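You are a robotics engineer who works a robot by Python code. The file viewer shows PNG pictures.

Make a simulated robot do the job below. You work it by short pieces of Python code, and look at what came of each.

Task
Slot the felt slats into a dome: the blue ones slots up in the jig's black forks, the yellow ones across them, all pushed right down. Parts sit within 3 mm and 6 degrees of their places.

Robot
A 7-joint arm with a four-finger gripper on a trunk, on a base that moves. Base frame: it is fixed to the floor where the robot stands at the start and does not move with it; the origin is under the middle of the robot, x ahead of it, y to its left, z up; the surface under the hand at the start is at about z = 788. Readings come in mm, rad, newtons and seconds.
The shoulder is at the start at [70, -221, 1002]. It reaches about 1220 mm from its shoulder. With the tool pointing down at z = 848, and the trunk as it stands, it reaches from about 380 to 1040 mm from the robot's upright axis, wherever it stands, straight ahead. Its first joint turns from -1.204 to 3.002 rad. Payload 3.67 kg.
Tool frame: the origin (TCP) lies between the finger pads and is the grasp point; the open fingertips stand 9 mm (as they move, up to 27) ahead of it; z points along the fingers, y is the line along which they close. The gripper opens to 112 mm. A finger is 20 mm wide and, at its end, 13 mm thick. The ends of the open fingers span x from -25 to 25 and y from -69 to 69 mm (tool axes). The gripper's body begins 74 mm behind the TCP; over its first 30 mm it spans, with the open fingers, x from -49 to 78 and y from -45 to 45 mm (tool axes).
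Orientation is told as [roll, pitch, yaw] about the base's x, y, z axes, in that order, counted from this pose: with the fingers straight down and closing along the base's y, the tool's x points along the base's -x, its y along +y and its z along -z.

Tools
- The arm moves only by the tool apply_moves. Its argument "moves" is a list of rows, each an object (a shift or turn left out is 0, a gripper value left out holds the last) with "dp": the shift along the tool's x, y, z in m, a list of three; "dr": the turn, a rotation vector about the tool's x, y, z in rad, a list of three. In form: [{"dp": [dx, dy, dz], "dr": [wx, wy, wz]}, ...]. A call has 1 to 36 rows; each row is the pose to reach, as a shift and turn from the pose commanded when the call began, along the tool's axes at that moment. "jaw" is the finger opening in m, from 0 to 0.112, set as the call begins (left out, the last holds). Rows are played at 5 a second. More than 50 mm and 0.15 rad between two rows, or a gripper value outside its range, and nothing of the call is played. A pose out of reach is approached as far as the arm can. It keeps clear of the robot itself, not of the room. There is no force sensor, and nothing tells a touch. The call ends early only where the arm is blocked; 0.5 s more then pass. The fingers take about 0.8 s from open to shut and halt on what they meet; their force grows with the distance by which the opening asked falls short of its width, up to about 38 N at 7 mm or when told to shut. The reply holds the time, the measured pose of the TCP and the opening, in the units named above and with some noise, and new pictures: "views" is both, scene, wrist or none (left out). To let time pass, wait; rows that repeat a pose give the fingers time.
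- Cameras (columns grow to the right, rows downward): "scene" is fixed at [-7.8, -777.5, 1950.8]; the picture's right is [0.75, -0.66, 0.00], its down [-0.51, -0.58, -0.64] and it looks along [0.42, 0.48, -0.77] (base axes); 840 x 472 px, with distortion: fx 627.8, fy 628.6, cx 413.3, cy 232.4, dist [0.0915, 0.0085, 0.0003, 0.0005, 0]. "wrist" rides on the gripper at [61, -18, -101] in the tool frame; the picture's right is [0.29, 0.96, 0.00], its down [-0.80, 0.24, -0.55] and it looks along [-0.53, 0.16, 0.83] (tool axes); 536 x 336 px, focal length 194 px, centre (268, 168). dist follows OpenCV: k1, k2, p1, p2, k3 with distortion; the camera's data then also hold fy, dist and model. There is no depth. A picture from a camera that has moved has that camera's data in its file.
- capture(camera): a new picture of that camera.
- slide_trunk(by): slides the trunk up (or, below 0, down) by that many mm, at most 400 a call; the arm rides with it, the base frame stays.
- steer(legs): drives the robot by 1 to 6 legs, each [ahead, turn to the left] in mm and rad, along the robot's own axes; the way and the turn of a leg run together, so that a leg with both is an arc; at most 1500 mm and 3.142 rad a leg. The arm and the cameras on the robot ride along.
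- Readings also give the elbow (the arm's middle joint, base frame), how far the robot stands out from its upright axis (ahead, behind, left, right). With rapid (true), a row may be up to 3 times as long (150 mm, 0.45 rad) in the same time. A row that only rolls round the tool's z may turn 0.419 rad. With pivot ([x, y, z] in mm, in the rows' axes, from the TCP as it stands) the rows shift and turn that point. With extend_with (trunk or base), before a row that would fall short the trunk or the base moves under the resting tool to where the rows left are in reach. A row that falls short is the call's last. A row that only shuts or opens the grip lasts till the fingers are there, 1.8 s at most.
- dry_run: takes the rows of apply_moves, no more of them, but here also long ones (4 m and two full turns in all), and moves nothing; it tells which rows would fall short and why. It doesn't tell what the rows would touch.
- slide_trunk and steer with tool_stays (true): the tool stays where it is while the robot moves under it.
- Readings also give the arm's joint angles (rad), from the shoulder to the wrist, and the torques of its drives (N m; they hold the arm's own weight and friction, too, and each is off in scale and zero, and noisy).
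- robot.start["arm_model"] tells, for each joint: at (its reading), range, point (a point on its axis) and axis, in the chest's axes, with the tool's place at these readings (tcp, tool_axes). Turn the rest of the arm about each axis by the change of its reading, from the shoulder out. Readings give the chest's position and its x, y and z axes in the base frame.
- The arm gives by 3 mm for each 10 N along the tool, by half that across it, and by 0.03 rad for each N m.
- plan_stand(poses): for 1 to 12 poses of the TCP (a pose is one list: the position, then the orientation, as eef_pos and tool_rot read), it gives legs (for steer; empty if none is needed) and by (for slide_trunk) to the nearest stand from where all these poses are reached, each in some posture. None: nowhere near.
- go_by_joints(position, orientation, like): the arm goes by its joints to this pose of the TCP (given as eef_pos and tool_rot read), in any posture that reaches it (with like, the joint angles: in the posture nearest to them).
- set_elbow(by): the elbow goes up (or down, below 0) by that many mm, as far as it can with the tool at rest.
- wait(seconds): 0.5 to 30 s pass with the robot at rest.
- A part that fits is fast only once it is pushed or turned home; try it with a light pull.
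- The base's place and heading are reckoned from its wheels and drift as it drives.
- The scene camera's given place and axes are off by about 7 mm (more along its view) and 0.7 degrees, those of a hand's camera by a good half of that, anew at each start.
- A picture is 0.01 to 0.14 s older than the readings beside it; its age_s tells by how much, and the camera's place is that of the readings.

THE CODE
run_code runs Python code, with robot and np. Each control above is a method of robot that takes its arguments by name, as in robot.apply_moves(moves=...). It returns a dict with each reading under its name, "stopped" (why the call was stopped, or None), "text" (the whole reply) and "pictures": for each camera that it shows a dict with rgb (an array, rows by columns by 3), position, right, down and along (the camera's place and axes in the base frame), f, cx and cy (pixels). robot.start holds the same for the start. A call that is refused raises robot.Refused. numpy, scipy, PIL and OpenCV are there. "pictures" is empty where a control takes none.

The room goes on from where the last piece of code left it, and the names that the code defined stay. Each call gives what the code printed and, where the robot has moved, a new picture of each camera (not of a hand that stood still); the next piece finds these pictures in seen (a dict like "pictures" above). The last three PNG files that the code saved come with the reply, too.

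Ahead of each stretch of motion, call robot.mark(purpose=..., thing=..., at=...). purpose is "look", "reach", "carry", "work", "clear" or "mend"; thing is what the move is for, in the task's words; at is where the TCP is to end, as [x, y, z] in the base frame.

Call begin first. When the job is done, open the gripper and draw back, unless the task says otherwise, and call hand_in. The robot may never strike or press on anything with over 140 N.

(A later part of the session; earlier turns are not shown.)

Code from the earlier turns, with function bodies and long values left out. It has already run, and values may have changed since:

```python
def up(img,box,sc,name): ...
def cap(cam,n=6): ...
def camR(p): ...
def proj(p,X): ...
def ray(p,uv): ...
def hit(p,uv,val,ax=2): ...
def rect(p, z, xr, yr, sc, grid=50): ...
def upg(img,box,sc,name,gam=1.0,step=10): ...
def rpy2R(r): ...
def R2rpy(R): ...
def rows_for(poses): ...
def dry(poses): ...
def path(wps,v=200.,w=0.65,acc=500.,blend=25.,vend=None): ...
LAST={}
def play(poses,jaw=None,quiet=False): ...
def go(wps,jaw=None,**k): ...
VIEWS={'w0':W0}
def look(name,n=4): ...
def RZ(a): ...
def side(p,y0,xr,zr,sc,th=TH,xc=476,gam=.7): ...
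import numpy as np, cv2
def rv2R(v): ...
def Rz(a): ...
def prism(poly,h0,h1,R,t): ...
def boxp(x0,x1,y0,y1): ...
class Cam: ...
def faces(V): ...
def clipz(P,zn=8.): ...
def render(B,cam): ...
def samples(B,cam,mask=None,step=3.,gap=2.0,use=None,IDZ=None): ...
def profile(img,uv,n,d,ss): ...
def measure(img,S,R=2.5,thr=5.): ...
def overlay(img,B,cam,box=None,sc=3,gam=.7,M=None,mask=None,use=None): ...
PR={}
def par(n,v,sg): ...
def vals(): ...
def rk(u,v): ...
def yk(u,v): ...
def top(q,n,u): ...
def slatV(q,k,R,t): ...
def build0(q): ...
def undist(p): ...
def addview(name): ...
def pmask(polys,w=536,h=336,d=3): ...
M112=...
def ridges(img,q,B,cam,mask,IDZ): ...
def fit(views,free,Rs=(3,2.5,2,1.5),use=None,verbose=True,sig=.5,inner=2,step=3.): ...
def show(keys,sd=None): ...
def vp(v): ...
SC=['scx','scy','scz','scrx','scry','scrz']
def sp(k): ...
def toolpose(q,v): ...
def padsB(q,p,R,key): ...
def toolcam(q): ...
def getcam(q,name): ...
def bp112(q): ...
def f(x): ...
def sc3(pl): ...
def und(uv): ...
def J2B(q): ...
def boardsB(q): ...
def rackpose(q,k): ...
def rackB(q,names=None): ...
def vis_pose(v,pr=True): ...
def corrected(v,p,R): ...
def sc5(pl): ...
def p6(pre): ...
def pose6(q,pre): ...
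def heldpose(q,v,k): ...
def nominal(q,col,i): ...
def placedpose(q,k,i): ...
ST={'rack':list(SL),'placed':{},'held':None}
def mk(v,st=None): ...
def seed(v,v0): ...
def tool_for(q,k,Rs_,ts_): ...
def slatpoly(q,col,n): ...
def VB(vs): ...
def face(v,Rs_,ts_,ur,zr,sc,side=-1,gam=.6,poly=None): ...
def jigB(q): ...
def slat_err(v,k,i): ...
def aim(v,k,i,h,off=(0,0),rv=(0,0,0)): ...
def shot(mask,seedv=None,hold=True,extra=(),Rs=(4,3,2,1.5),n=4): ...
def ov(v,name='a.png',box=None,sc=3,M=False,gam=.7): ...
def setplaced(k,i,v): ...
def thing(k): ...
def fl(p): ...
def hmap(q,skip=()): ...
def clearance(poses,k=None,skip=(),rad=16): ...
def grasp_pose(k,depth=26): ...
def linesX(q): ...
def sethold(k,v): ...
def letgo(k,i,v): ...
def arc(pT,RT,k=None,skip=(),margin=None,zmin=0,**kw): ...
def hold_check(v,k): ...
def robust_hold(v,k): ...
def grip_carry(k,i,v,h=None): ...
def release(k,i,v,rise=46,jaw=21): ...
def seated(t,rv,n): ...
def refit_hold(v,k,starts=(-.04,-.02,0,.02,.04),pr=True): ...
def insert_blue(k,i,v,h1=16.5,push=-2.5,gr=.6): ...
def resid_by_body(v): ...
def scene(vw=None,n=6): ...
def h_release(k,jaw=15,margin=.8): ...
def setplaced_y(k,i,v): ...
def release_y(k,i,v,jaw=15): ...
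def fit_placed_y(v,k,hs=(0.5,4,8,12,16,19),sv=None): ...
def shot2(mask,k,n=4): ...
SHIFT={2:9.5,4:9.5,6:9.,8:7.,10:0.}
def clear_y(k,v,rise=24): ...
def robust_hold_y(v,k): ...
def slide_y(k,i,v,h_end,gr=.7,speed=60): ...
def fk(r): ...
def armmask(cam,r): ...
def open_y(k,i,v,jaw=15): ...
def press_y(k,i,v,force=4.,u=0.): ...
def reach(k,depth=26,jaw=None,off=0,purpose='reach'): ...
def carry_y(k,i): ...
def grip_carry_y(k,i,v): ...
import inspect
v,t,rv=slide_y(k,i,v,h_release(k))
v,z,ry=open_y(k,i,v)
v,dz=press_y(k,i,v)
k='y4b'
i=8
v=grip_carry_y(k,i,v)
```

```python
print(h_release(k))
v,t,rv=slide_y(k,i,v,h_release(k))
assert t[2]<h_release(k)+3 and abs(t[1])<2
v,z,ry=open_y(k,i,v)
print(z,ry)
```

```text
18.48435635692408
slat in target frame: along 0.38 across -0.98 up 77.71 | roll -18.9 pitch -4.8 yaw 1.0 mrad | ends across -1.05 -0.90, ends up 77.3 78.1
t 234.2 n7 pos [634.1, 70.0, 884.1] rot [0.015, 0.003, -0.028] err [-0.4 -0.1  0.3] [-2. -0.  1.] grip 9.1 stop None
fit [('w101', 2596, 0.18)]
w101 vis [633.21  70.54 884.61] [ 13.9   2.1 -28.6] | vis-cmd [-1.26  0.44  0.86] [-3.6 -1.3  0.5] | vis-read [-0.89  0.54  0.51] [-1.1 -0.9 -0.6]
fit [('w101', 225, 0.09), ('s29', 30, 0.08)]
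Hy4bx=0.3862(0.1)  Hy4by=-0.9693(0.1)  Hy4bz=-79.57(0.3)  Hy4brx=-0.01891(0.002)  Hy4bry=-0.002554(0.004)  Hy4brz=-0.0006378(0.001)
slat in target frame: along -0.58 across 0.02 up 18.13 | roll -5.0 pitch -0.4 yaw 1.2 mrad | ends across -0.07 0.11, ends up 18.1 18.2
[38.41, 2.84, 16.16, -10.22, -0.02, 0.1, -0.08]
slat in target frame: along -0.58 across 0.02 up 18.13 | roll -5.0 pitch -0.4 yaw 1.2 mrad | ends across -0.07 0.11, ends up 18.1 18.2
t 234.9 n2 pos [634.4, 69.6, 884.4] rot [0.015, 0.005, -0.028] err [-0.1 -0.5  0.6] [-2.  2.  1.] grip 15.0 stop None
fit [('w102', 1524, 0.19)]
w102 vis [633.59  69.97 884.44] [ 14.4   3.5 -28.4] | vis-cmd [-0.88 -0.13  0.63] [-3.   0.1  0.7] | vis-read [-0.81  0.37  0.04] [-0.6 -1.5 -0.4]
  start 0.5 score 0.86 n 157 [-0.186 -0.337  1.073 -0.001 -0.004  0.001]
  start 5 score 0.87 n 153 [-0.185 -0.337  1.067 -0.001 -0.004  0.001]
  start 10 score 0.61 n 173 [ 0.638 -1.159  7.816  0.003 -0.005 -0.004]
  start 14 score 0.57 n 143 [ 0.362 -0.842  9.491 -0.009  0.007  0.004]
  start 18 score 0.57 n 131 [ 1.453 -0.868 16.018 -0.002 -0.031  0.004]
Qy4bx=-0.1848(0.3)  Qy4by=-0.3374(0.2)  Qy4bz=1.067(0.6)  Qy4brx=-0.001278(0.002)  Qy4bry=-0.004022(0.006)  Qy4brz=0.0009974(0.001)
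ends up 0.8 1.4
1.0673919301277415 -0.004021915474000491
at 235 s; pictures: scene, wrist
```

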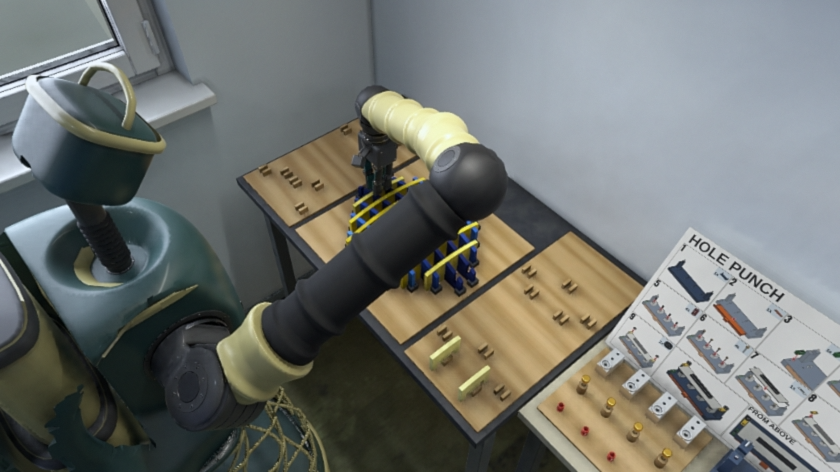

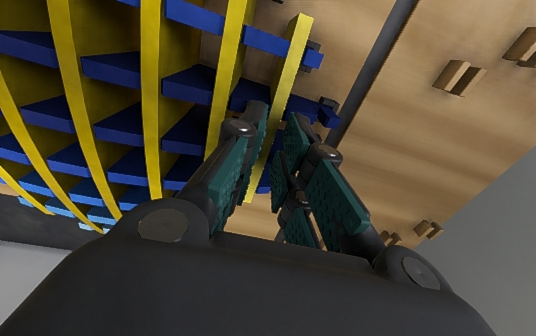

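```python
v,dz=press_y(k,i,v); print('dz',dz); assert dz<1.5
v=clear_y(k,v)
q=vals()
print([round(float(top(q,2,u)),1) for u in (0,5,19,25,38)],[round(float(top(q,10,u)),1) for u in (133,145,150,152,160,166,171,176)])
```

```text
t 236.3 n5 pos [636.0, 80.6, 877.0] rot [0.015, 0.002, -0.028] err [0.8 0.3 5.1] [-2. -1.  1.] grip 0.0 stop None
fit [('w103', 1536, 0.19)]
w103 vis [635.    80.55 877.49] [ 14.8   0.1 -29.4] | vis-cmd [-0.18  0.29  5.54] [-2.7 -3.3 -0.3] | vis-read [-1.   -0.05  0.49] [-0.2 -1.9 -1.4]
TCP in slat frame [ 0.69  9.94 90.59] -> tip above seated top 0.91 [33.79, 0.58, 12.72, -6.05, 0.22, 0.0, 0.01]
dz 0.9104251780894117
t 237.9 n3 pos [635.4, 79.9, 900.8] rot [0.015, 0.005, -0.028] err [ 0.2 -0.4 -0.7] [-2.  2.  1.] grip 0.0 stop None
fit [('w104', 1621, 0.18)]
w104 vis [634.2   79.47 901.46] [ 14.1   3.4 -28.5] | vis-cmd [-0.99 -0.8  -0.03] [-3.3 -0.   0.6] | vis-read [-1.2  -0.43  0.66] [-0.9 -1.5 -0.5]
fit [('w104', 80, 0.08)]
Qy4bx=-0.323  Qy4by=-0.1316  Qy4bz=0.7382  Qy4brx=0.00109  Qy4bry=-0.0001899  Qy4brz=0.002058
[50.3, 50.3, 49.9, 49.6, 48.6] [63.4, 59.5, 57.8, 57.1, 54.1, 51.9, 49.9, 47.9]
at 238 s; pictures: scene, wrist
```

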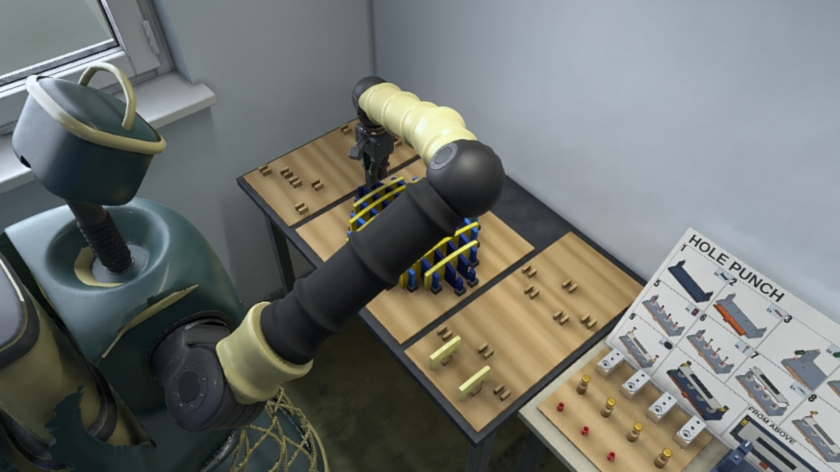

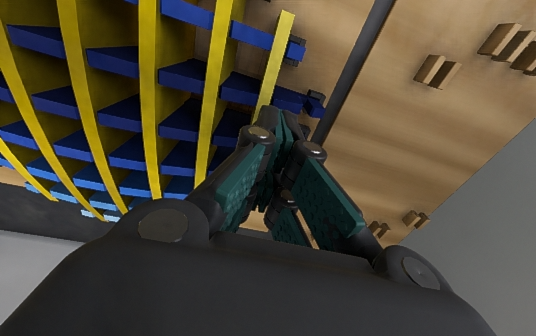

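```python
print({a:round(q[a],2) for a in ('hs','hn','sw','nw','cw','ch','ncw','nch','E','P')})
for D in (7,8,9,10):
    Hz=-(50.3-D+26.8); h=float(top(q,10,171-7.5-13.3))+.45+.2+.8+27+Hz; print(D,round(h,1))
```

```text
{'hs': 19.36, 'hn': 20.52, 'sw': 5.02, 'nw': 5.14, 'cw': 1.86, 'ch': 2.09, 'ncw': 1.22, 'nch': 1.69, 'E': 18.8, 'P': 38.0}
7 16.1
8 17.1
9 18.1
10 19.1
at 238 s; pictures: none, as the robot has not moved
```

```python
k='y2a'; i=9
v=reach(k,depth=10,jaw=21); assert abs(VIEWS[v]['e'][1])<2
print(LAST['joint angles'])
v=grip_carry_y(k,i,v)
```

```text
t 241.5 n16 pos [465.1, -348.7, 853.9] rot [0.002, 0.001, -0.028] err [ 0.  -1.7 -0.5] [2. 1. 2.] grip 21.0 stop None
fit [('w105', 1609, 0.22)]
w105 vis [ 464.31 -348.01  854.57] [  2.   -0.1 -26. ] | vis-cmd [-0.76 -1.01  0.17] [ 2.  -0.2  4.4] | vis-read [-0.79  0.69  0.67] [-0.1 -1.1  2. ]
y2ax=-157.06  y2ay=-289.86  y2ath=-0.0005381
slat in hand frame [ -0.19   0.63 -67.59] [-2.   0.1 -5. ] elbow [165.9, -720.4, 1108.3]
[2.613, 1.34, 0.644, 2.423, -1.361, -1.489, 0.998]
t 242.4 n3 pos [465.4, -348.7, 853.5] rot [0.002, 0.001, -0.028] err [ 0.3 -1.7 -0.9] [2. 1. 2.] grip 9.4 stop None
22 top 966.0 every row is in reach
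t 247.1 n22 pos [635.7, 108.0, 916.0] rot [0.002, 0.001, -0.028] err [-0.1 -0.3 -0.4] [2. 1. 0.] grip 9.4 stop None
fit [('w106', 2706, 0.16)]
w106 vis [635.65 107.36 917.  ] [  0.9   0.1 -26.8] | vis-cmd [-0.1  -0.96  0.6 ] [0.9 0.2 1.6] | vis-read [-0.05 -0.64  1.  ] [-1.1 -0.9  1.2]
  start 0 score 0.787 n 91/24 [ -0.3687  -0.6461 -66.7242  -0.0152  -0.0008  -0.0012]
  start -0.015 score 0.787 n 91/24 [ -0.3685  -0.6455 -66.7253  -0.0152  -0.0008  -0.0012]
  start 0.015 score 0.788 n 92/24 [ -0.3693  -0.6472 -66.732   -0.0152  -0.0008  -0.0012]
  start -0.035 score 0.787 n 91/24 [ -0.3682  -0.6456 -66.7318  -0.0152  -0.0008  -0.0012]
  start 0.035 score 0.786 n 91/24 [ -0.3679  -0.6453 -66.7366  -0.0152  -0.0008  -0.0012]
Hy2ax=-0.3687(0.2)  Hy2ay=-0.6461(0.2)  Hy2az=-66.72(0.4)  Hy2arx=-0.01518(0.003)  Hy2ary=-0.000813(0.003)  Hy2arz=-0.001184(0.002)
prior [ -0.1877   0.     -67.5864   0.       0.0001  -0.002 ]
slat in target frame: along 0.14 across -1.83 up 63.38 | roll -14.2 pitch -0.8 yaw 2.5 mrad | ends across -1.93 -1.74, ends up 63.3 63.4
at 247 s; pictures: scene, wrist
```

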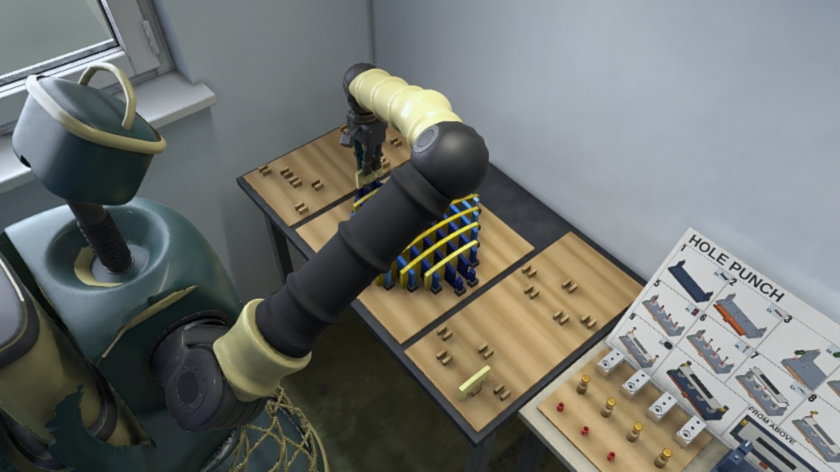

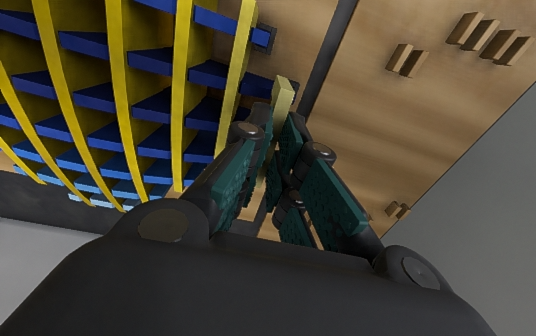

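```python
print(h_release(k))
v,t,rv=slide_y(k,i,v,h_release(k))
assert t[2]<h_release(k)+2 and abs(t[1])<1.2 and abs(t[0])<1.3
v,z,ry=open_y(k,i,v)
print(z,ry)
```

```text
19.43883796372134
slat in target frame: along 0.14 across -1.83 up 63.38 | roll -14.2 pitch -0.8 yaw 2.5 mrad | ends across -1.93 -1.74, ends up 63.3 63.4
t 248.7 n6 pos [635.4, 109.8, 872.3] rot [0.015, 0.002, -0.027] err [-0.3  0.3 -0.2] [2. 2. 3.] grip 9.4 stop None
fit [('w107', 2518, 0.18)]
w107 vis [634.98 108.74 873.27] [ 12.2   1.8 -27.9] | vis-cmd [-0.7  -0.73  0.81] [-0.5  1.4  2.3] | vis-read [-0.42 -1.06  0.97] [-2.8 -0.1 -0.9]
fit [('w107', 100, 0.1), ('s32', 14, 0.08)]
Hy2ax=-0.3087(0.2)  Hy2ay=-0.5583(0.2)  Hy2az=-66.58(0.5)  Hy2arx=-0.01303(0.003)  Hy2ary=-0.001819(0.003)  Hy2arz=-0.00108(0.002)
slat in target frame: along -0.63 across 0.37 up 19.79 | roll -0.8 pitch -0.0 yaw 1.5 mrad | ends across 0.31 0.43, ends up 19.8 19.8
[38.22, 5.44, 15.64, -8.89, -0.15, 0.04, 0.04]
slat in target frame: along -0.63 across 0.37 up 19.79 | roll -0.8 pitch -0.0 yaw 1.5 mrad | ends across 0.31 0.43, ends up 19.8 19.8
t 249.7 n2 pos [635.0, 110.1, 872.0] rot [0.015, 0.002, -0.027] err [-0.7  0.6 -0.5] [2. 2. 3.] grip 15.2 stop None
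fit [('w108', 1530, 0.2)]
w108 vis [634.7  108.93 872.88] [ 12.9   1.9 -27.4] | vis-cmd [-0.98 -0.54  0.41] [0.2 1.5 2.8] | vis-read [-0.3  -1.17  0.88] [-2.1 -0.  -0.4]
  start 0.5 score 0.88 n 72 [-0.476  0.166  0.804 -0.003 -0.004  0.003]
  start 5 score 0.88 n 73 [-0.46   0.165  0.794 -0.003 -0.005  0.003]
  start 10 score 0.81 n 71 [-0.634  0.309  1.424  0.002  0.011  0.003]
  start 14 score 0.54 n 66 [-1.799 -0.619 14.076  0.003  0.004  0.008]
  start 18 score 0.50 n 60 [-1.67   0.275 10.838 -0.005  0.037  0.024]
Qy2ax=-0.4603(0.2)  Qy2ay=0.1645(0.3)  Qy2az=0.794(0.8)  Qy2arx=-0.002933(0.005)  Qy2ary=-0.004755(0.005)  Qy2arz=0.00277(0.003)
ends up 0.6 1.0
0.7939599057979829 -0.00475525075843387
at 250 s; pictures: scene, wrist
```

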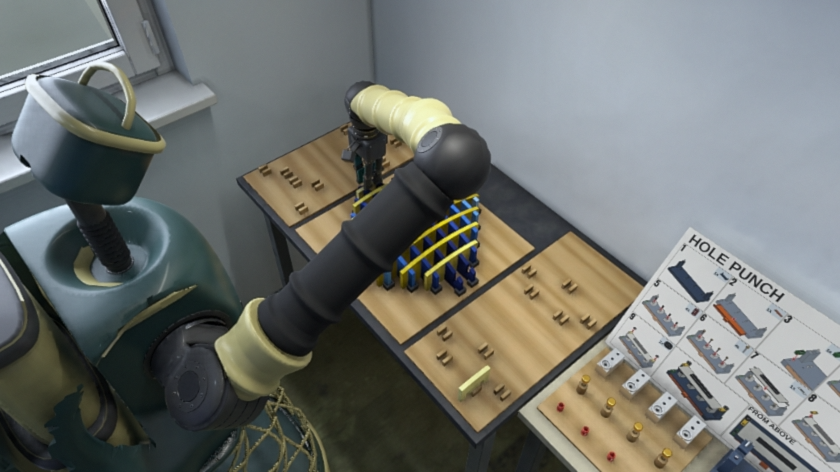

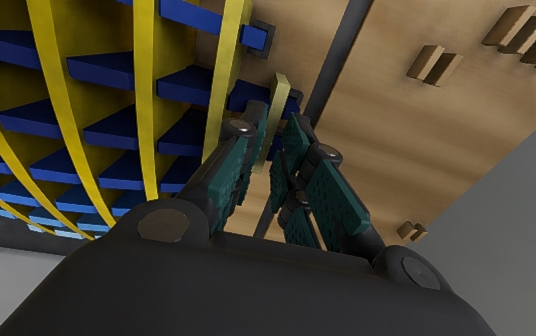

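```python
v,dz=press_y(k,i,v); print('dz',dz); assert dz<1.5
v=clear_y(k,v)
k='y2b'; i=0
v=reach(k,depth=10,jaw=21); assert abs(VIEWS[v]['e'][1])<2
print(LAST['joint angles'])
v=grip_carry_y(k,i,v)
```

```text
t 250.9 n5 pos [636.2, 119.0, 863.5] rot [0.015, 0.0, -0.027] err [-0.2  0.3  4.9] [ 2. -0.  3.] grip 0.1 stop None
fit [('w109', 1489, 0.19)]
w109 vis [635.5  118.34 863.87] [ 13.8   0.5 -26.8] | vis-cmd [-0.94 -0.31  5.24] [1.1 0.1 3.3] | vis-read [-0.7  -0.66  0.37] [-1.2  0.5  0.2]
TCP in slat frame [ 0.03  9.72 76.97] -> tip above seated top 0.83 [34.08, 1.99, 11.41, -6.61, -0.3, 0.26, -0.02]
dz 0.832955203842431
t 251.9 n3 pos [636.7, 119.2, 887.1] rot [0.015, 0.002, -0.027] err [ 0.3  0.5 -0.8] [2. 2. 3.] grip 0.1 stop None
fit [('w110', 1578, 0.2)]
w110 vis [635.93 118.33 888.06] [ 14.5   0.4 -27.3] | vis-cmd [-0.51 -0.32  0.19] [ 1.7 -0.1  2.9] | vis-read [-0.77 -0.87  0.96] [-0.6 -1.6 -0.2]
fit [('w110', 24, 0.09)]
Qy2ax=-0.5084  Qy2ay=0.2107  Qy2az=0.4713  Qy2arx=-0.001483  Qy2ary=-0.0007013  Qy2arz=0.00164
t 256.4 n20 pos [463.2, -432.5, 855.3] rot [-0.002, -0.001, -0.026] err [0.8 0.6 0.9] [-2. -1.  4.] grip 20.6 stop None
fit [('w111', 1132, 0.25)]
w111 vis [ 461.38 -433.12  854.06] [  3.3  -3.6 -24.9] | vis-cmd [-0.98 -0.05 -0.34] [ 3.2 -3.7  5.4] | vis-read [-1.82 -0.62 -1.24] [ 5.2 -2.7  1.1]
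y2bx=-157.22  y2by=-376.04  y2bth=-0.0008721
slat in hand frame [ -0.24  -0.48 -67.08] [-3.3  3.6 -6.5] elbow [101.6, -741.3, 998.1]
[2.69, 1.587, 0.653, 2.356, -1.44, -1.721, 0.812]
t 257.3 n3 pos [462.5, -432.0, 854.1] rot [0.0, -0.001, -0.026] err [ 0.1  1.1 -0.3] [-0. -1.  4.] grip 9.3 stop None
14 top 936.0 every row is in reach
t 260.5 n14 pos [626.2, -234.5, 915.9] rot [0.0, -0.001, -0.026] err [ 1. -1.  0.] [0. 3. 2.] grip 9.3 stop None
fit [('w112', 2966, 0.2)]
w112 vis [ 624.45 -233.8   915.92] [  0.5  -0.6 -26.7] | vis-cmd [-0.71 -0.27  0.03] [0.6 2.9 1.7] | vis-read [-1.75  0.7   0.02] [ 0.5  0.4 -0.7]
  start 0 score 0.759 n 97/29 [ -0.0399  -1.2851 -67.7337  -0.0335   0.0011  -0.0024]
  start -0.015 score 0.761 n 97/30 [ -0.0382  -1.2884 -67.7381  -0.0336   0.0011  -0.0024]
  start 0.015 score 0.759 n 97/29 [ -0.0384  -1.285  -67.7399  -0.0335   0.0011  -0.0024]
  start -0.035 score 0.771 n 97/28 [ -0.0999  -1.3763 -66.9383  -0.0323  -0.      -0.0034]
  start 0.035 score 0.759 n 97/29 [ -0.0396  -1.2849 -67.7289  -0.0335   0.0011  -0.0024]
Hy2bx=-0.09995(0.2)  Hy2by=-1.376(0.2)  Hy2bz=-66.94(0.5)  Hy2brx=-0.03232(0.003)  Hy2bry=-2.546e-05(0.003)  Hy2brz=-0.003351(0.002)
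prior [ -0.2423   0.     -67.0753   0.       0.0036  -0.002 ]
slat in target frame: along -0.34 across -1.92 up 62.08 | roll -31.8 pitch -0.7 yaw 0.4 mrad | ends across -1.94 -1.91, ends up 62.1 62.1
at 261 s; pictures: scene, wrist
```

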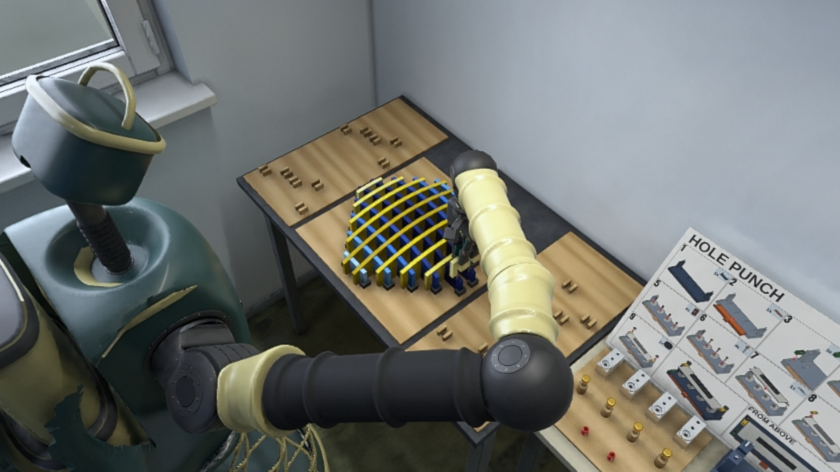

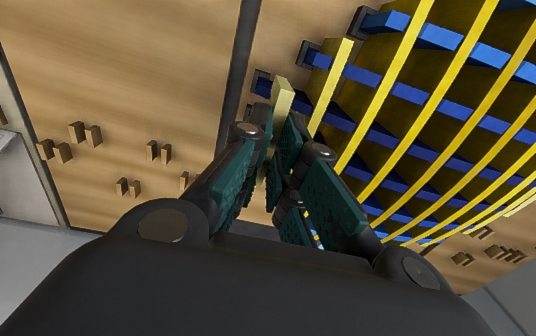

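```python
print(h_release(k))
v,t,rv=slide_y(k,i,v,h_release(k))
assert t[2]<h_release(k)+2 and abs(t[1])<1.2 and abs(t[0])<1.3
v,z,ry=open_y(k,i,v)
print(z,ry)
```

```text
19.22471688376676
slat in target frame: along -0.34 across -1.92 up 62.08 | roll -31.8 pitch -0.7 yaw 0.4 mrad | ends across -1.94 -1.91, ends up 62.1 62.1
t 262.2 n6 pos [625.3, -233.2, 873.4] rot [0.036, -0.003, -0.026] err [-0.2  0.3  0.4] [6. 0. 3.] grip 9.3 stop None
fit [('w113', 2621, 0.22)]
w113 vis [ 624.14 -233.32  873.95] [ 34.1  -2.  -26.7] | vis-cmd [-1.4   0.15  0.91] [3.8 1.  2. ] | vis-read [-1.16 -0.12  0.55] [-1.9  1.  -0.7]
fit [('w113', 100, 0.11), ('s35', 23, 0.09)]
Hy2bx=-0.03251(0.2)  Hy2by=-1.314(0.2)  Hy2bz=-66.84(0.5)  Hy2brx=-0.03119(0.003)  Hy2bry=-0.001367(0.003)  Hy2brz=-0.002957(0.002)
slat in target frame: along -0.51 across 0.85 up 20.20 | roll 2.9 pitch -3.3 yaw 0.8 mrad | ends across 0.82 0.88, ends up 20.1 20.3
[30.32, -14.19, 18.1, -6.53, -0.25, 0.17, -0.1]
slat in target frame: along -0.51 across 0.85 up 20.20 | roll 2.9 pitch -3.3 yaw 0.8 mrad | ends across 0.82 0.88, ends up 20.1 20.3
t 263.2 n2 pos [625.8, -233.2, 873.0] rot [0.033, -0.005, -0.026] err [ 0.3  0.3 -0.1] [ 3. -2.  3.] grip 15.3 stop None
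fit [('w114', 1635, 0.21)]
w114 vis [ 624.8  -233.29  873.79] [ 33.7  -1.  -26.2] | vis-cmd [-0.74  0.18  0.64] [3.4 2.1 2.5] | vis-read [-1.   -0.09  0.79] [ 0.8  4.  -0.2]
  start 0.5 score 0.83 n 81 [-0.246  0.478  1.27  -0.003 -0.001  0.009]
  start 5 score 0.83 n 77 [-0.281  0.494  1.282 -0.003 -0.     0.009]
  start 10 score 0.61 n 80 [-0.827 -0.554  9.511  0.005 -0.012 -0.002]
  start 14 score 0.76 n 79 [-0.443 -0.378 11.524 -0.01  -0.007  0.004]
  start 18 score 0.57 n 54 [ 0.017  1.061 19.565 -0.011 -0.014  0.026]
Qy2bx=-0.2465(0.2)  Qy2by=0.4777(0.2)  Qy2bz=1.27(0.8)  Qy2brx=-0.003181(0.004)  Qy2bry=-0.0009599(0.005)  Qy2brz=0.008581(0.003)
ends up 1.2 1.3
1.2703587113819144 -0.0009598773038159671
at 263 s; pictures: scene, wrist
```

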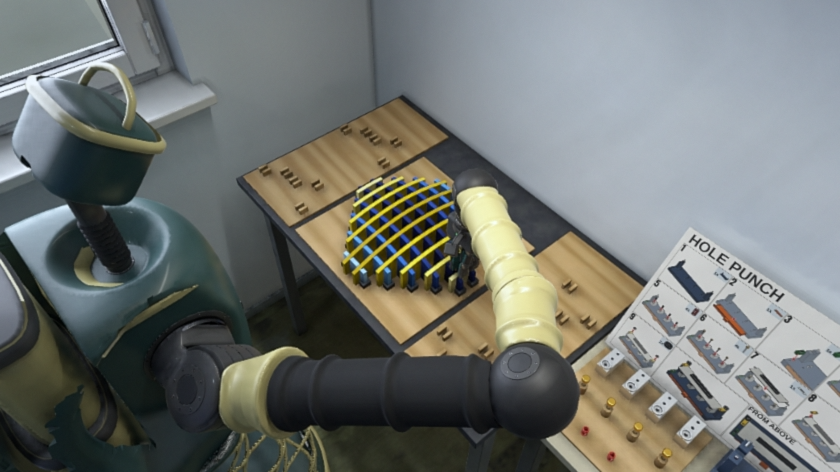

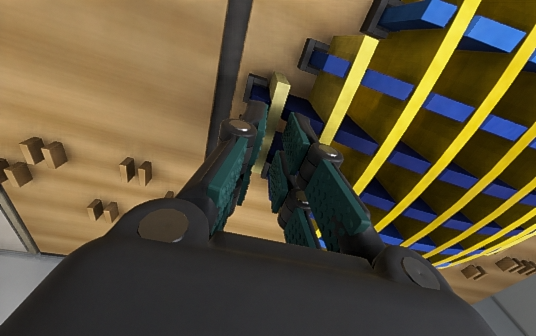

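```python
SHIFT[2]=10.2
v,dz=press_y(k,i,v); print('dz',dz)
```

```text
t 264.5 n5 pos [624.3, -243.4, 863.6] rot [0.036, -0.005, -0.026] err [-0.9  0.2  5.2] [ 6. -2.  3.] grip 0.0 stop None
fit [('w115', 1572, 0.24)]
w115 vis [ 623.66 -243.41  863.7 ] [ 36.   -2.8 -26.2] | vis-cmd [-1.53  0.2   5.31] [5.7 0.2 2.6] | vis-read [-0.64 -0.01  0.1 ] [ 0.1  2.2 -0.2]
TCP in slat frame [ -0.79 -10.21  76.81] -> tip above seated top 0.67 [25.29, -13.52, 11.87, -4.68, -0.26, 0.45, 0.01]
dz 0.6720072018270287
at 265 s; pictures: scene, wrist
```

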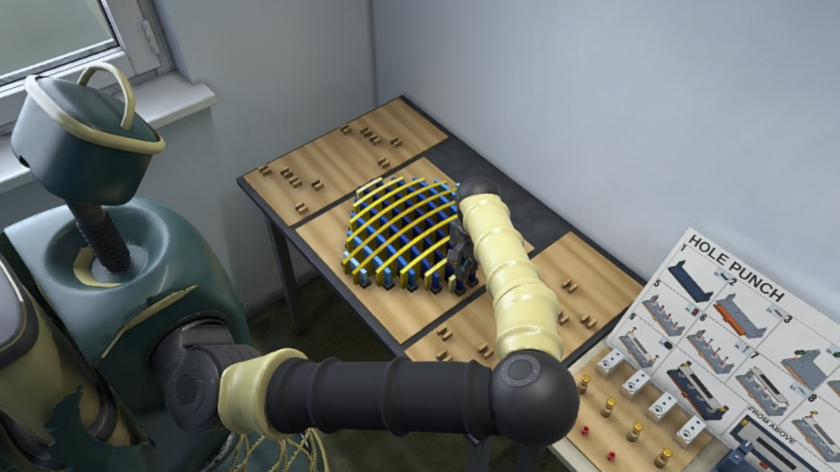

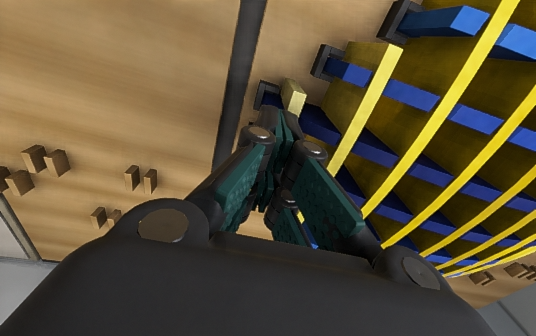

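```python
pE=np.array([630,-350,1000.]); RE=RZ(-.03)
robot.mark(purpose='clear',thing=thing(k),at=fl(pE))
v=clear_y(k,v,rise=30)
robot.mark(purpose='clear',thing='the dome',at=fl(pE))
ps=path([(pE,RE)]); t=dry(ps); print(t); assert t.startswith('every row')
r=play(ps,jaw=112)
print(ST)
```

```text
t 265.6 n3 pos [624.8, -242.8, 892.4] rot [0.033, -0.003, -0.027] err [-0.4  0.8 -1.3] [3. 0. 2.] grip 0.0 stop None
fit [('w116', 1696, 0.21)]
w116 vis [ 623.83 -243.95  893.18] [ 34.4  -0.6 -26.6] | vis-cmd [-1.35 -0.35 -0.53] [4.1 2.5 2.1] | vis-read [-0.97 -1.15  0.78] [1.5 2.4 0.4]
fit [('w116', 37, 0.14)]
Qy2bx=-0.07743  Qy2by=0.4092  Qy2bz=0.7066  Qy2brx=-0.001459  Qy2bry=1.492e-05  Qy2brz=0.0005609
every row is in reach
t 267.3 n6 pos [630.7, -350.0, 1000.2] rot [0.001, -0.002, -0.034] err [0.7 0.  0.2] [ 1. -2. -4.] grip 111.8 stop None
{'rack': [], 'placed': {'b2a': 0, 'b4a': 1, 'b6a': 2, 'b8a': 3, 'b10a': 4, 'b10b': 5, 'b8b': 6, 'b6b': 7, 'b4b': 8, 'b2b': 9, 'y4a': 1, 'y10a': 4, 'y10b': 5, 'y8a': 3, 'y8b': 6, 'y6b': 2, 'y6a': 7, 'y4b': 8, 'y2a': 9, 'y2b': 0}, 'held': None}
at 267 s; pictures: scene, wrist
```

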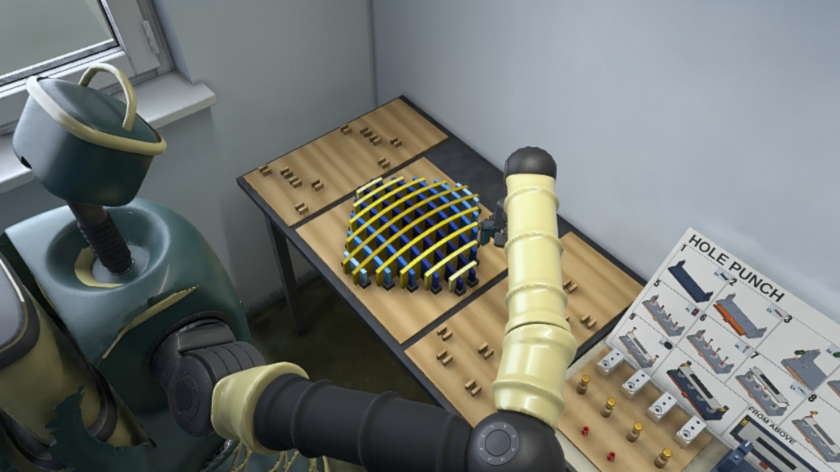

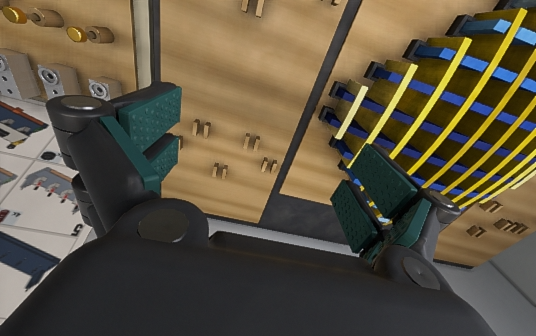

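```python
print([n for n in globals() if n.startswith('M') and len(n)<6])
sv=scene(None,n=12); fit(VB([sv]),SC,Rs=(2,1.5,1.5))
import cv2
from PIL import Image
im=VIEWS[sv]['rgb'] if 'rgb' in VIEWS[sv] else None
Image.fromarray(np.clip(cv2.resize(np.asarray(im,np.float32)[150:310,325:505],None,fx=6,fy=6,interpolation=cv2.INTER_CUBIC),0,255).astype(np.uint8)).save('final_scene.png')
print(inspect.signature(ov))
recent=['w74','w80','w86','w92','w98','w104','w110','w116','w112','w106']
for kk,ii in ST['placed'].items():
    ks=p6('Q'+kk)
    print(kk,ii,np.round([PR[a][0] for a in ks[:3]],2),np.round(np.degrees([PR[a][0] for a in ks[3:]]),2))
```

```text
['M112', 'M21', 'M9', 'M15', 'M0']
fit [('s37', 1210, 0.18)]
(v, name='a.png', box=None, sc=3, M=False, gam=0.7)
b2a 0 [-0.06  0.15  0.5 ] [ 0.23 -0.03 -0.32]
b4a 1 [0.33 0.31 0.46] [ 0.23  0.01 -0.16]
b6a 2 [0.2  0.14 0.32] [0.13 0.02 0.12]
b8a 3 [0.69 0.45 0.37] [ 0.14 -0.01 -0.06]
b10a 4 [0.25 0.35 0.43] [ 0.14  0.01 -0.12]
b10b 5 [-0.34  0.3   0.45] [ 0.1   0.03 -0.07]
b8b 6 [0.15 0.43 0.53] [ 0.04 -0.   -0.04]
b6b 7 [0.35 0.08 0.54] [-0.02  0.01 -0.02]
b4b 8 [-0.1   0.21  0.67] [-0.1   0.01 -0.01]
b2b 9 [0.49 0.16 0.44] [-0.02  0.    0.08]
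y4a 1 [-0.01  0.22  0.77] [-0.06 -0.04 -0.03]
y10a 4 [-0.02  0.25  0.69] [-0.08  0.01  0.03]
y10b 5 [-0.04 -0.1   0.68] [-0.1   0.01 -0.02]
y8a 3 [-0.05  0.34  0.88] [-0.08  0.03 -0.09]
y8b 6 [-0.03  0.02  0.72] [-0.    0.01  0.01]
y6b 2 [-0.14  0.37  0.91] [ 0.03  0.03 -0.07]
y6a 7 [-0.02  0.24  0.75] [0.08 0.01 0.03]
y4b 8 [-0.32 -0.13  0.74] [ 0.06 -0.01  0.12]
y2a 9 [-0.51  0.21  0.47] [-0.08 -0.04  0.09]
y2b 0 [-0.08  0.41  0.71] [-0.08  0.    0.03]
at 267 s; pictures: final_scene.png
```

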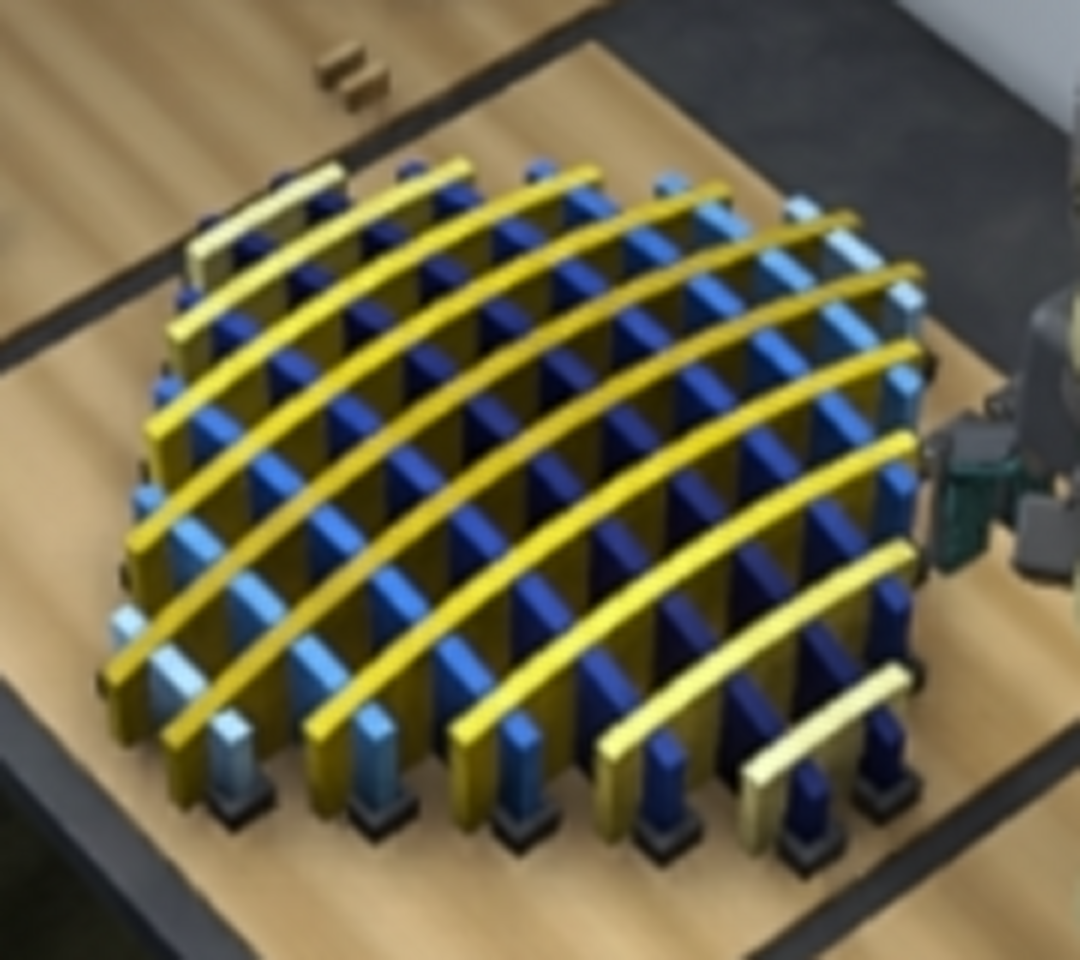

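```python
vF=shot2(M112,'none',n=8)
import copy
PRkeep=copy.deepcopy(PR)
for kk,ii in ST['placed'].items():
    ks=p6('Q'+kk)
    for a,mu,sg in zip(ks,[0,.2,.45,0,0,0],[1.5,1.5,3,.01,.02,.02]): PR[a][1]=mu; PR[a][2]=sg
    try:
        sd=fit(VB([sv,vF]),ks,Rs=(2,1.5),use=lambda n:n==kk,step=1.5,verbose=False)
        n1=len(VIEWS[sv]['M']['r']); n2=len(VIEWS[vF]['M']['r'])
        print(kk,ii,'n',n1,n2,np.round([PR[a][0] for a in ks[:3]],1),np.round(np.degrees([PR[a][0] for a in ks[3:]]),1))
    except Exception as e: print(kk,'fit failed',e)
    for a in ks: PR[a][:]=PRkeep[a]
ov(sv,'ov_s.png',box=(325,150,505,310),sc=6)
ov(vF,'ov_w.png',box=(310,0,536,240),sc=4)
```

```text
fit [('w117', 1371, 0.19)]
w117 vis [ 629.11 -349.45 1000.2 ] [  1.4  -0.5 -34.1] | vis-cmd [-0.89  0.55  0.2 ] [ 1.4 -0.6 -4.1] | vis-read [-1.59  0.55  0.  ] [ 0.4  1.5 -0.1]
b2a 0 n 32 8 [0.4 0.2 0.3] [ 0.  -0.2  0.1]
b4a 1 n 69 121 [0.6 0.2 0.4] [ 0.   0.1 -0. ]
b6a 2 n 112 169 [0.  0.4 0.9] [0.1 0.2 0.1]
b8a 3 n 136 179 [0.4 0.1 1.1] [-0.1  0.  -0. ]
b10a 4 n 152 145 [ 0.1 -0.1  0.6] [-0.1  0.2 -0.1]
b10b 5 n 138 181 [ 0.1 -0.5  0.5] [-0.4  0.2 -0.2]
b8b 6 n 116 75 [ 0.2 -0.3  0.4] [-0.4  0.2 -0.2]
b6b 7 n 86 1 [0.2 0.1 0.7] [-0.2  0.1 -0.1]
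b4b fit failed OpenCV(4.12.0) /io/opencv/modules/imgproc/src/imgwarp.cpp:1703: error: (-215:Assertion failed) !_map1.empty() in function 'remap'

b2b fit failed OpenCV(4.12.0) /io/opencv/modules/imgproc/src/imgwarp.cpp:1703: error: (-215:Assertion failed) !_map1.empty() in function 'remap'

y4a 1 n 69 136 [0.  0.2 1.8] [ 0.5 -0.3 -0. ]
y10a 4 n 127 157 [-0.5  0.6  1.4] [ 0.8 -0.1  0.1]
y10b 5 n 116 108 [-0.8  0.4  1.2] [ 0.7 -0.1  0.1]
y8a 3 n 105 239 [0.1 0.5 1.7] [ 0.7 -0.2 -0.2]
y8b 6 n 94 100 [-0.5  0.7  1.1] [ 0.9 -0.   0.1]
y6b 2 n 87 180 [ 0.2 -0.2  2.5] [ 0.7 -0.5 -0.2]
y6a 7 n 69 77 [-0.4  0.8  1. ] [0.7 0.  0. ]
y4b 8 n 46 48 [-0.1  0.5  0.6] [ 0.4 -0.1 -0.1]
y2a 9 n 12 16 [-0.3  0.2  0.8] [ 0.1 -0.3  0.1]
y2b 0 n 43 76 [-0.   0.3  1.7] [ 0.3 -0.4  0.2]
at 267 s; pictures: ov_s.png, ov_w.png
```

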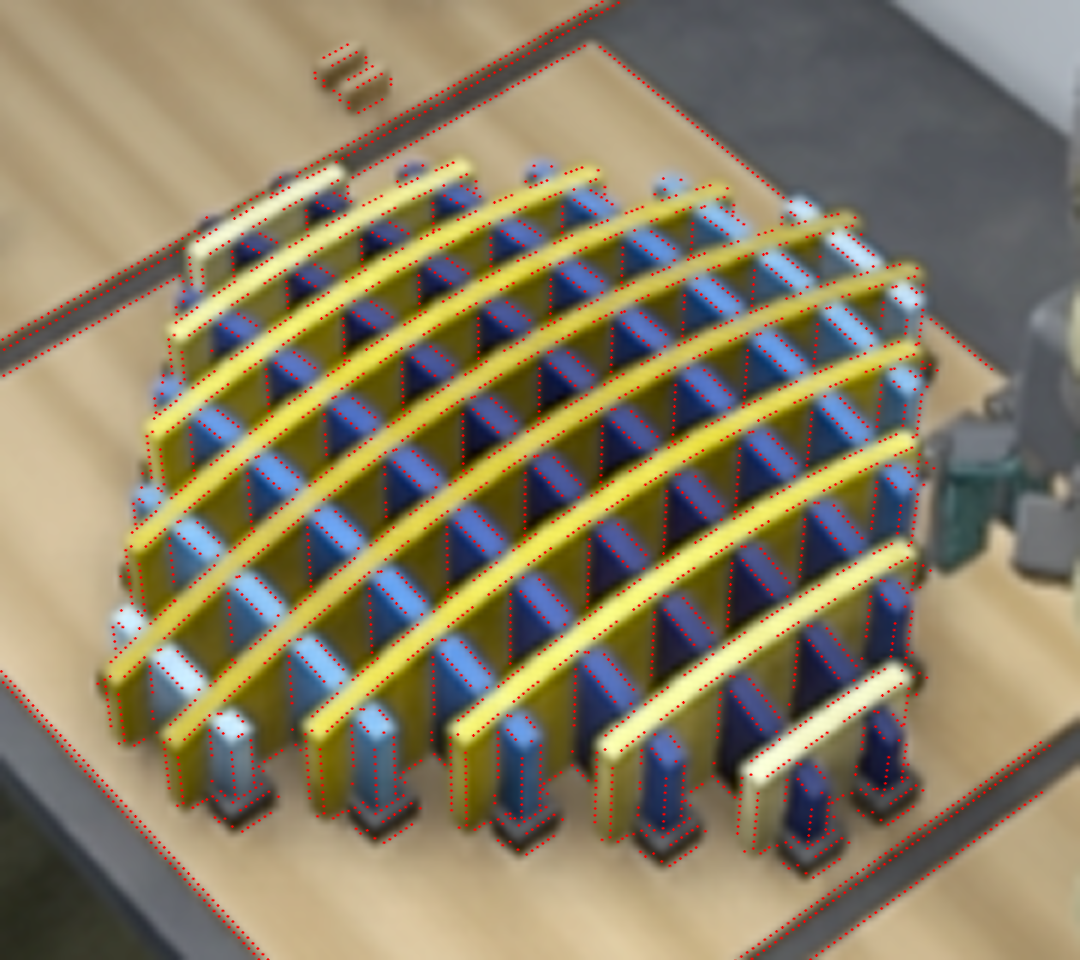

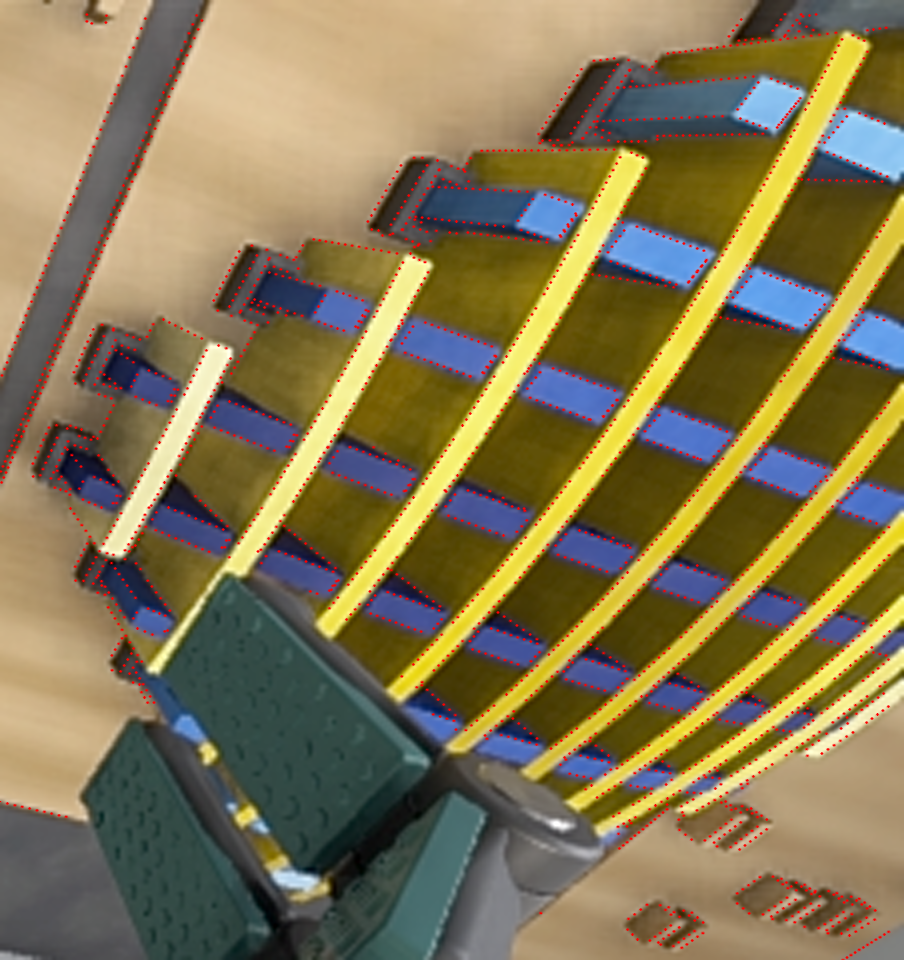

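```python
views=['w94','w98','w100','w104','w106','w110','w112','w113','w116']
first={'y4a':0,'y10a':0,'y10b':0,'y8a':0,'y8b':0,'y6b':0,'y6a':98,'y4b':104,'y2a':110,'y2b':116}
for kk,ii in sorted(ST['placed'].items(),key=lambda x:(x[0][0],x[1])):
    ks=p6('Q'+kk)
    for a,mu,sg in zip(ks,[0,.2,.45,0,0,0],[1.5,1.5,3,.01,.02,.02]): PR[a][1]=mu; PR[a][2]=sg
    use=[]
    for x in views+[vF,sv]:
        if x[0]=='w' and int(x[1:])<first.get(kk,0): continue
        try:
            fit(VB([x]),ks,Rs=(1.5,),use=lambda n:n==kk,step=3,verbose=False)
            if len(VIEWS[x]['M']['r'])>3: use.append(x)
        except Exception: pass
        for a in ks: PR[a][0]=PRkeep[a][0]
    sd=fit(VB(use),ks,Rs=(2,1.5),use=lambda n:n==kk,step=2,verbose=False)
    print(kk,ii,len(use),'views',np.round([PR[a][0] for a in ks[:3]],1),np.round(np.degrees([PR[a][0] for a in ks[3:]]),1))
    for a in ks: PR[a][:]=PRkeep[a]
Image.fromarray(np.clip(cv2.resize(np.asarray(VIEWS['w115']['rgb'],np.float32)[0:200,250:536],None,fx=4,fy=4,interpolation=cv2.INTER_CUBIC),0,255).astype(np.uint8)).save('close.png')
```

```text
b2a 0 1 views [0.1 0.4 0.6] [ 0.  -0.3  0.1]
b4a 1 3 views [0.6 0.1 0.4] [-0.   0.1 -0.1]
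b6a 2 6 views [0.1 0.3 0.8] [0.1 0.1 0. ]
b8a 3 11 views [-0.3  0.5  1.1] [ 0.2  0.3 -0. ]
b10a 4 11 views [0.1 0.  0.6] [-0.1  0.1 -0. ]
b10b 5 11 views [ 0.2 -0.1  0.6] [-0.2  0.1 -0. ]
b8b 6 11 views [ 0.3 -0.3  0.6] [-0.5  0.  -0. ]
b6b 7 9 views [ 0.6 -0.2  1. ] [-0.7 -0.3  0.1]
b4b 8 7 views [ 0.3 -0.5  0.9] [-1.1 -0.2  0.2]
b2b 9 6 views [0.1 0.3 1. ] [-0.7  0.1  0.2]
y2b 0 3 views [0.2 0.6 0.6] [ 0.  -0.3  0.2]
y4a 1 6 views [-0.1  0.6  0.8] [ 0.  -0.   0.2]
y6b 2 8 views [-0.2  0.5  0.9] [0.1 0.  0.1]
y8a 3 10 views [-0.2  1.1  0.8] [ 0.4 -0.  -0. ]
y10a 4 11 views [-0.   0.4  0.7] [0.1 0.  0. ]
y10b 5 11 views [-0.   0.   0.7] [-0.1  0.   0. ]
y8b 6 11 views [ 0.3 -0.1  0.7] [-0.1  0.   0. ]
y6a 7 10 views [-0.1  0.   0.8] [-0.1  0.1 -0. ]
y4b 8 8 views [-0.2 -0.3  0.8] [-0.  -0.1  0.1]
y2a 9 3 views [-0.6  0.2  0.9] [-0.1 -0.1  0.1]
at 267 s; pictures: close.png
```

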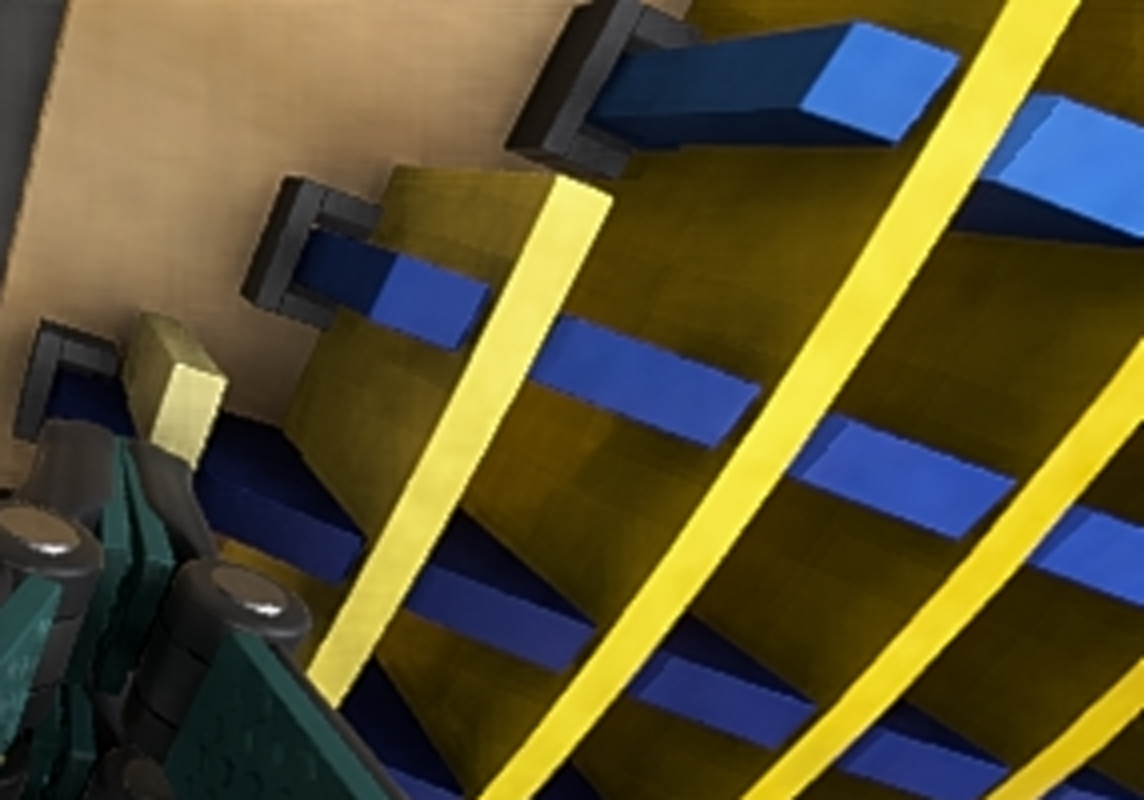

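```python
a=robot.start['pictures']['scene']['rgb']; b=np.clip(VIEWS[sv]['rgb'],0,255).astype(np.uint8)
Image.fromarray(np.vstack([a,b])).resize((1260,1416),Image.LANCZOS).save('cmp.png')
```

```text
at 267 s; pictures: cmp.png
```

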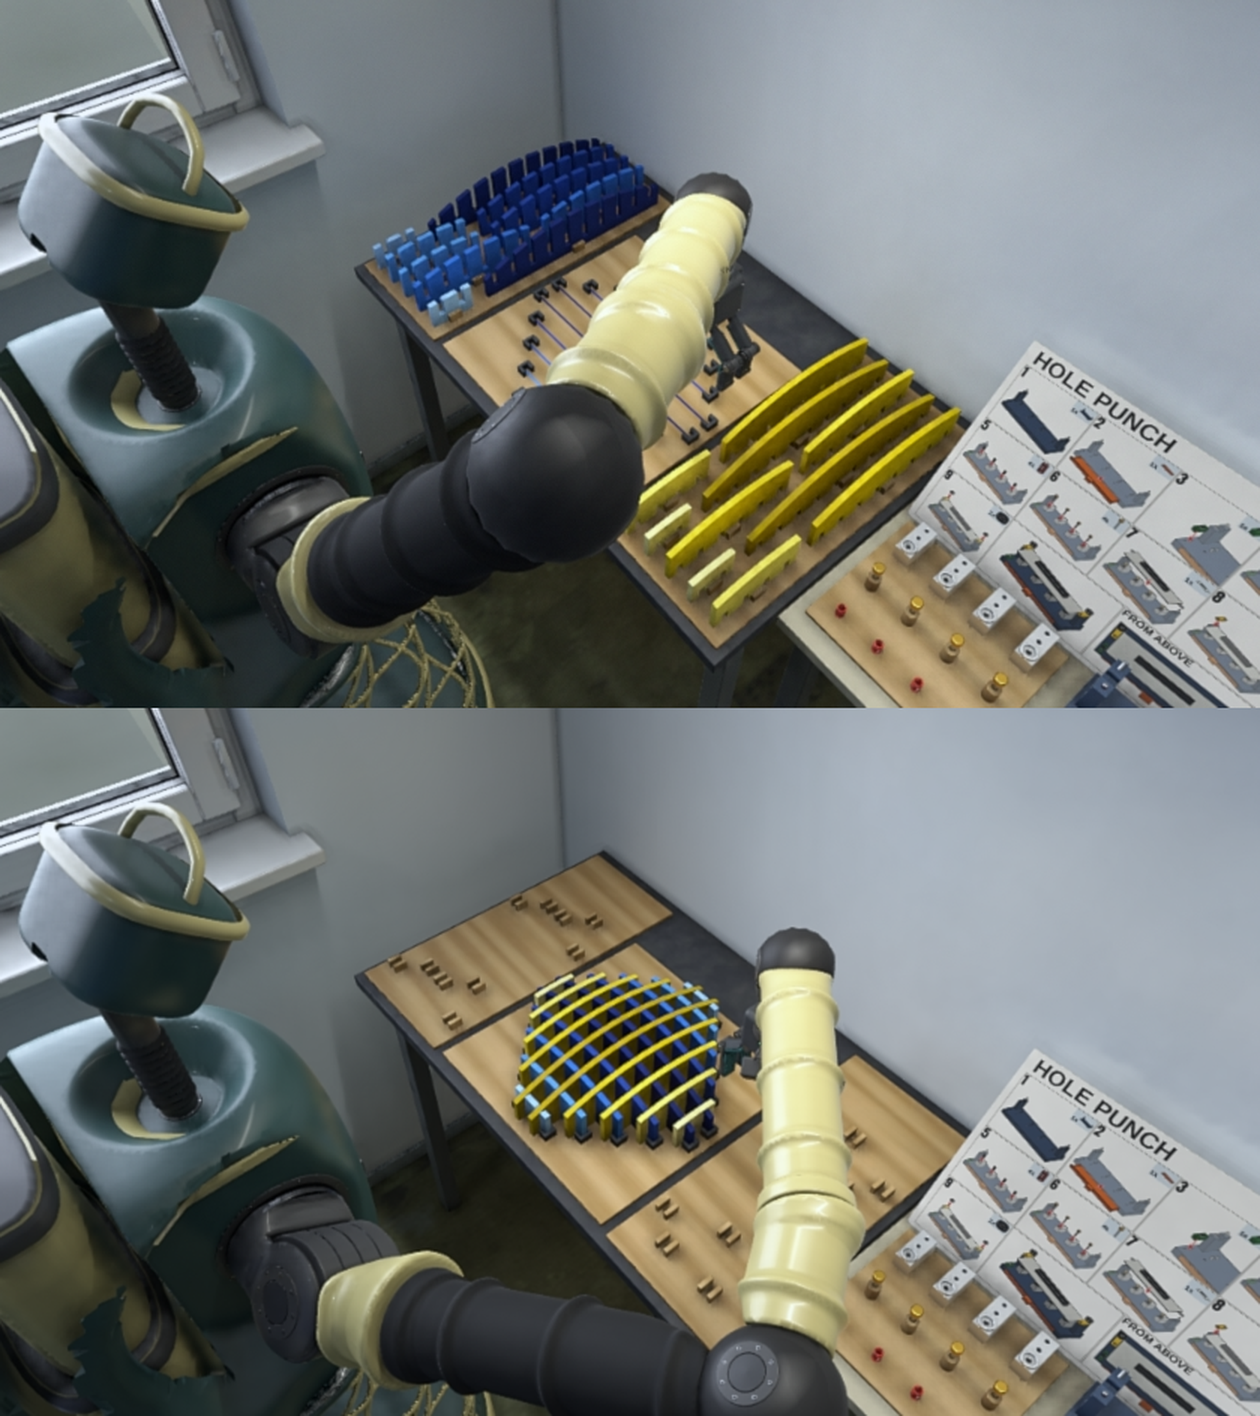

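Request:
hand_in()

```text
Handed in.
```

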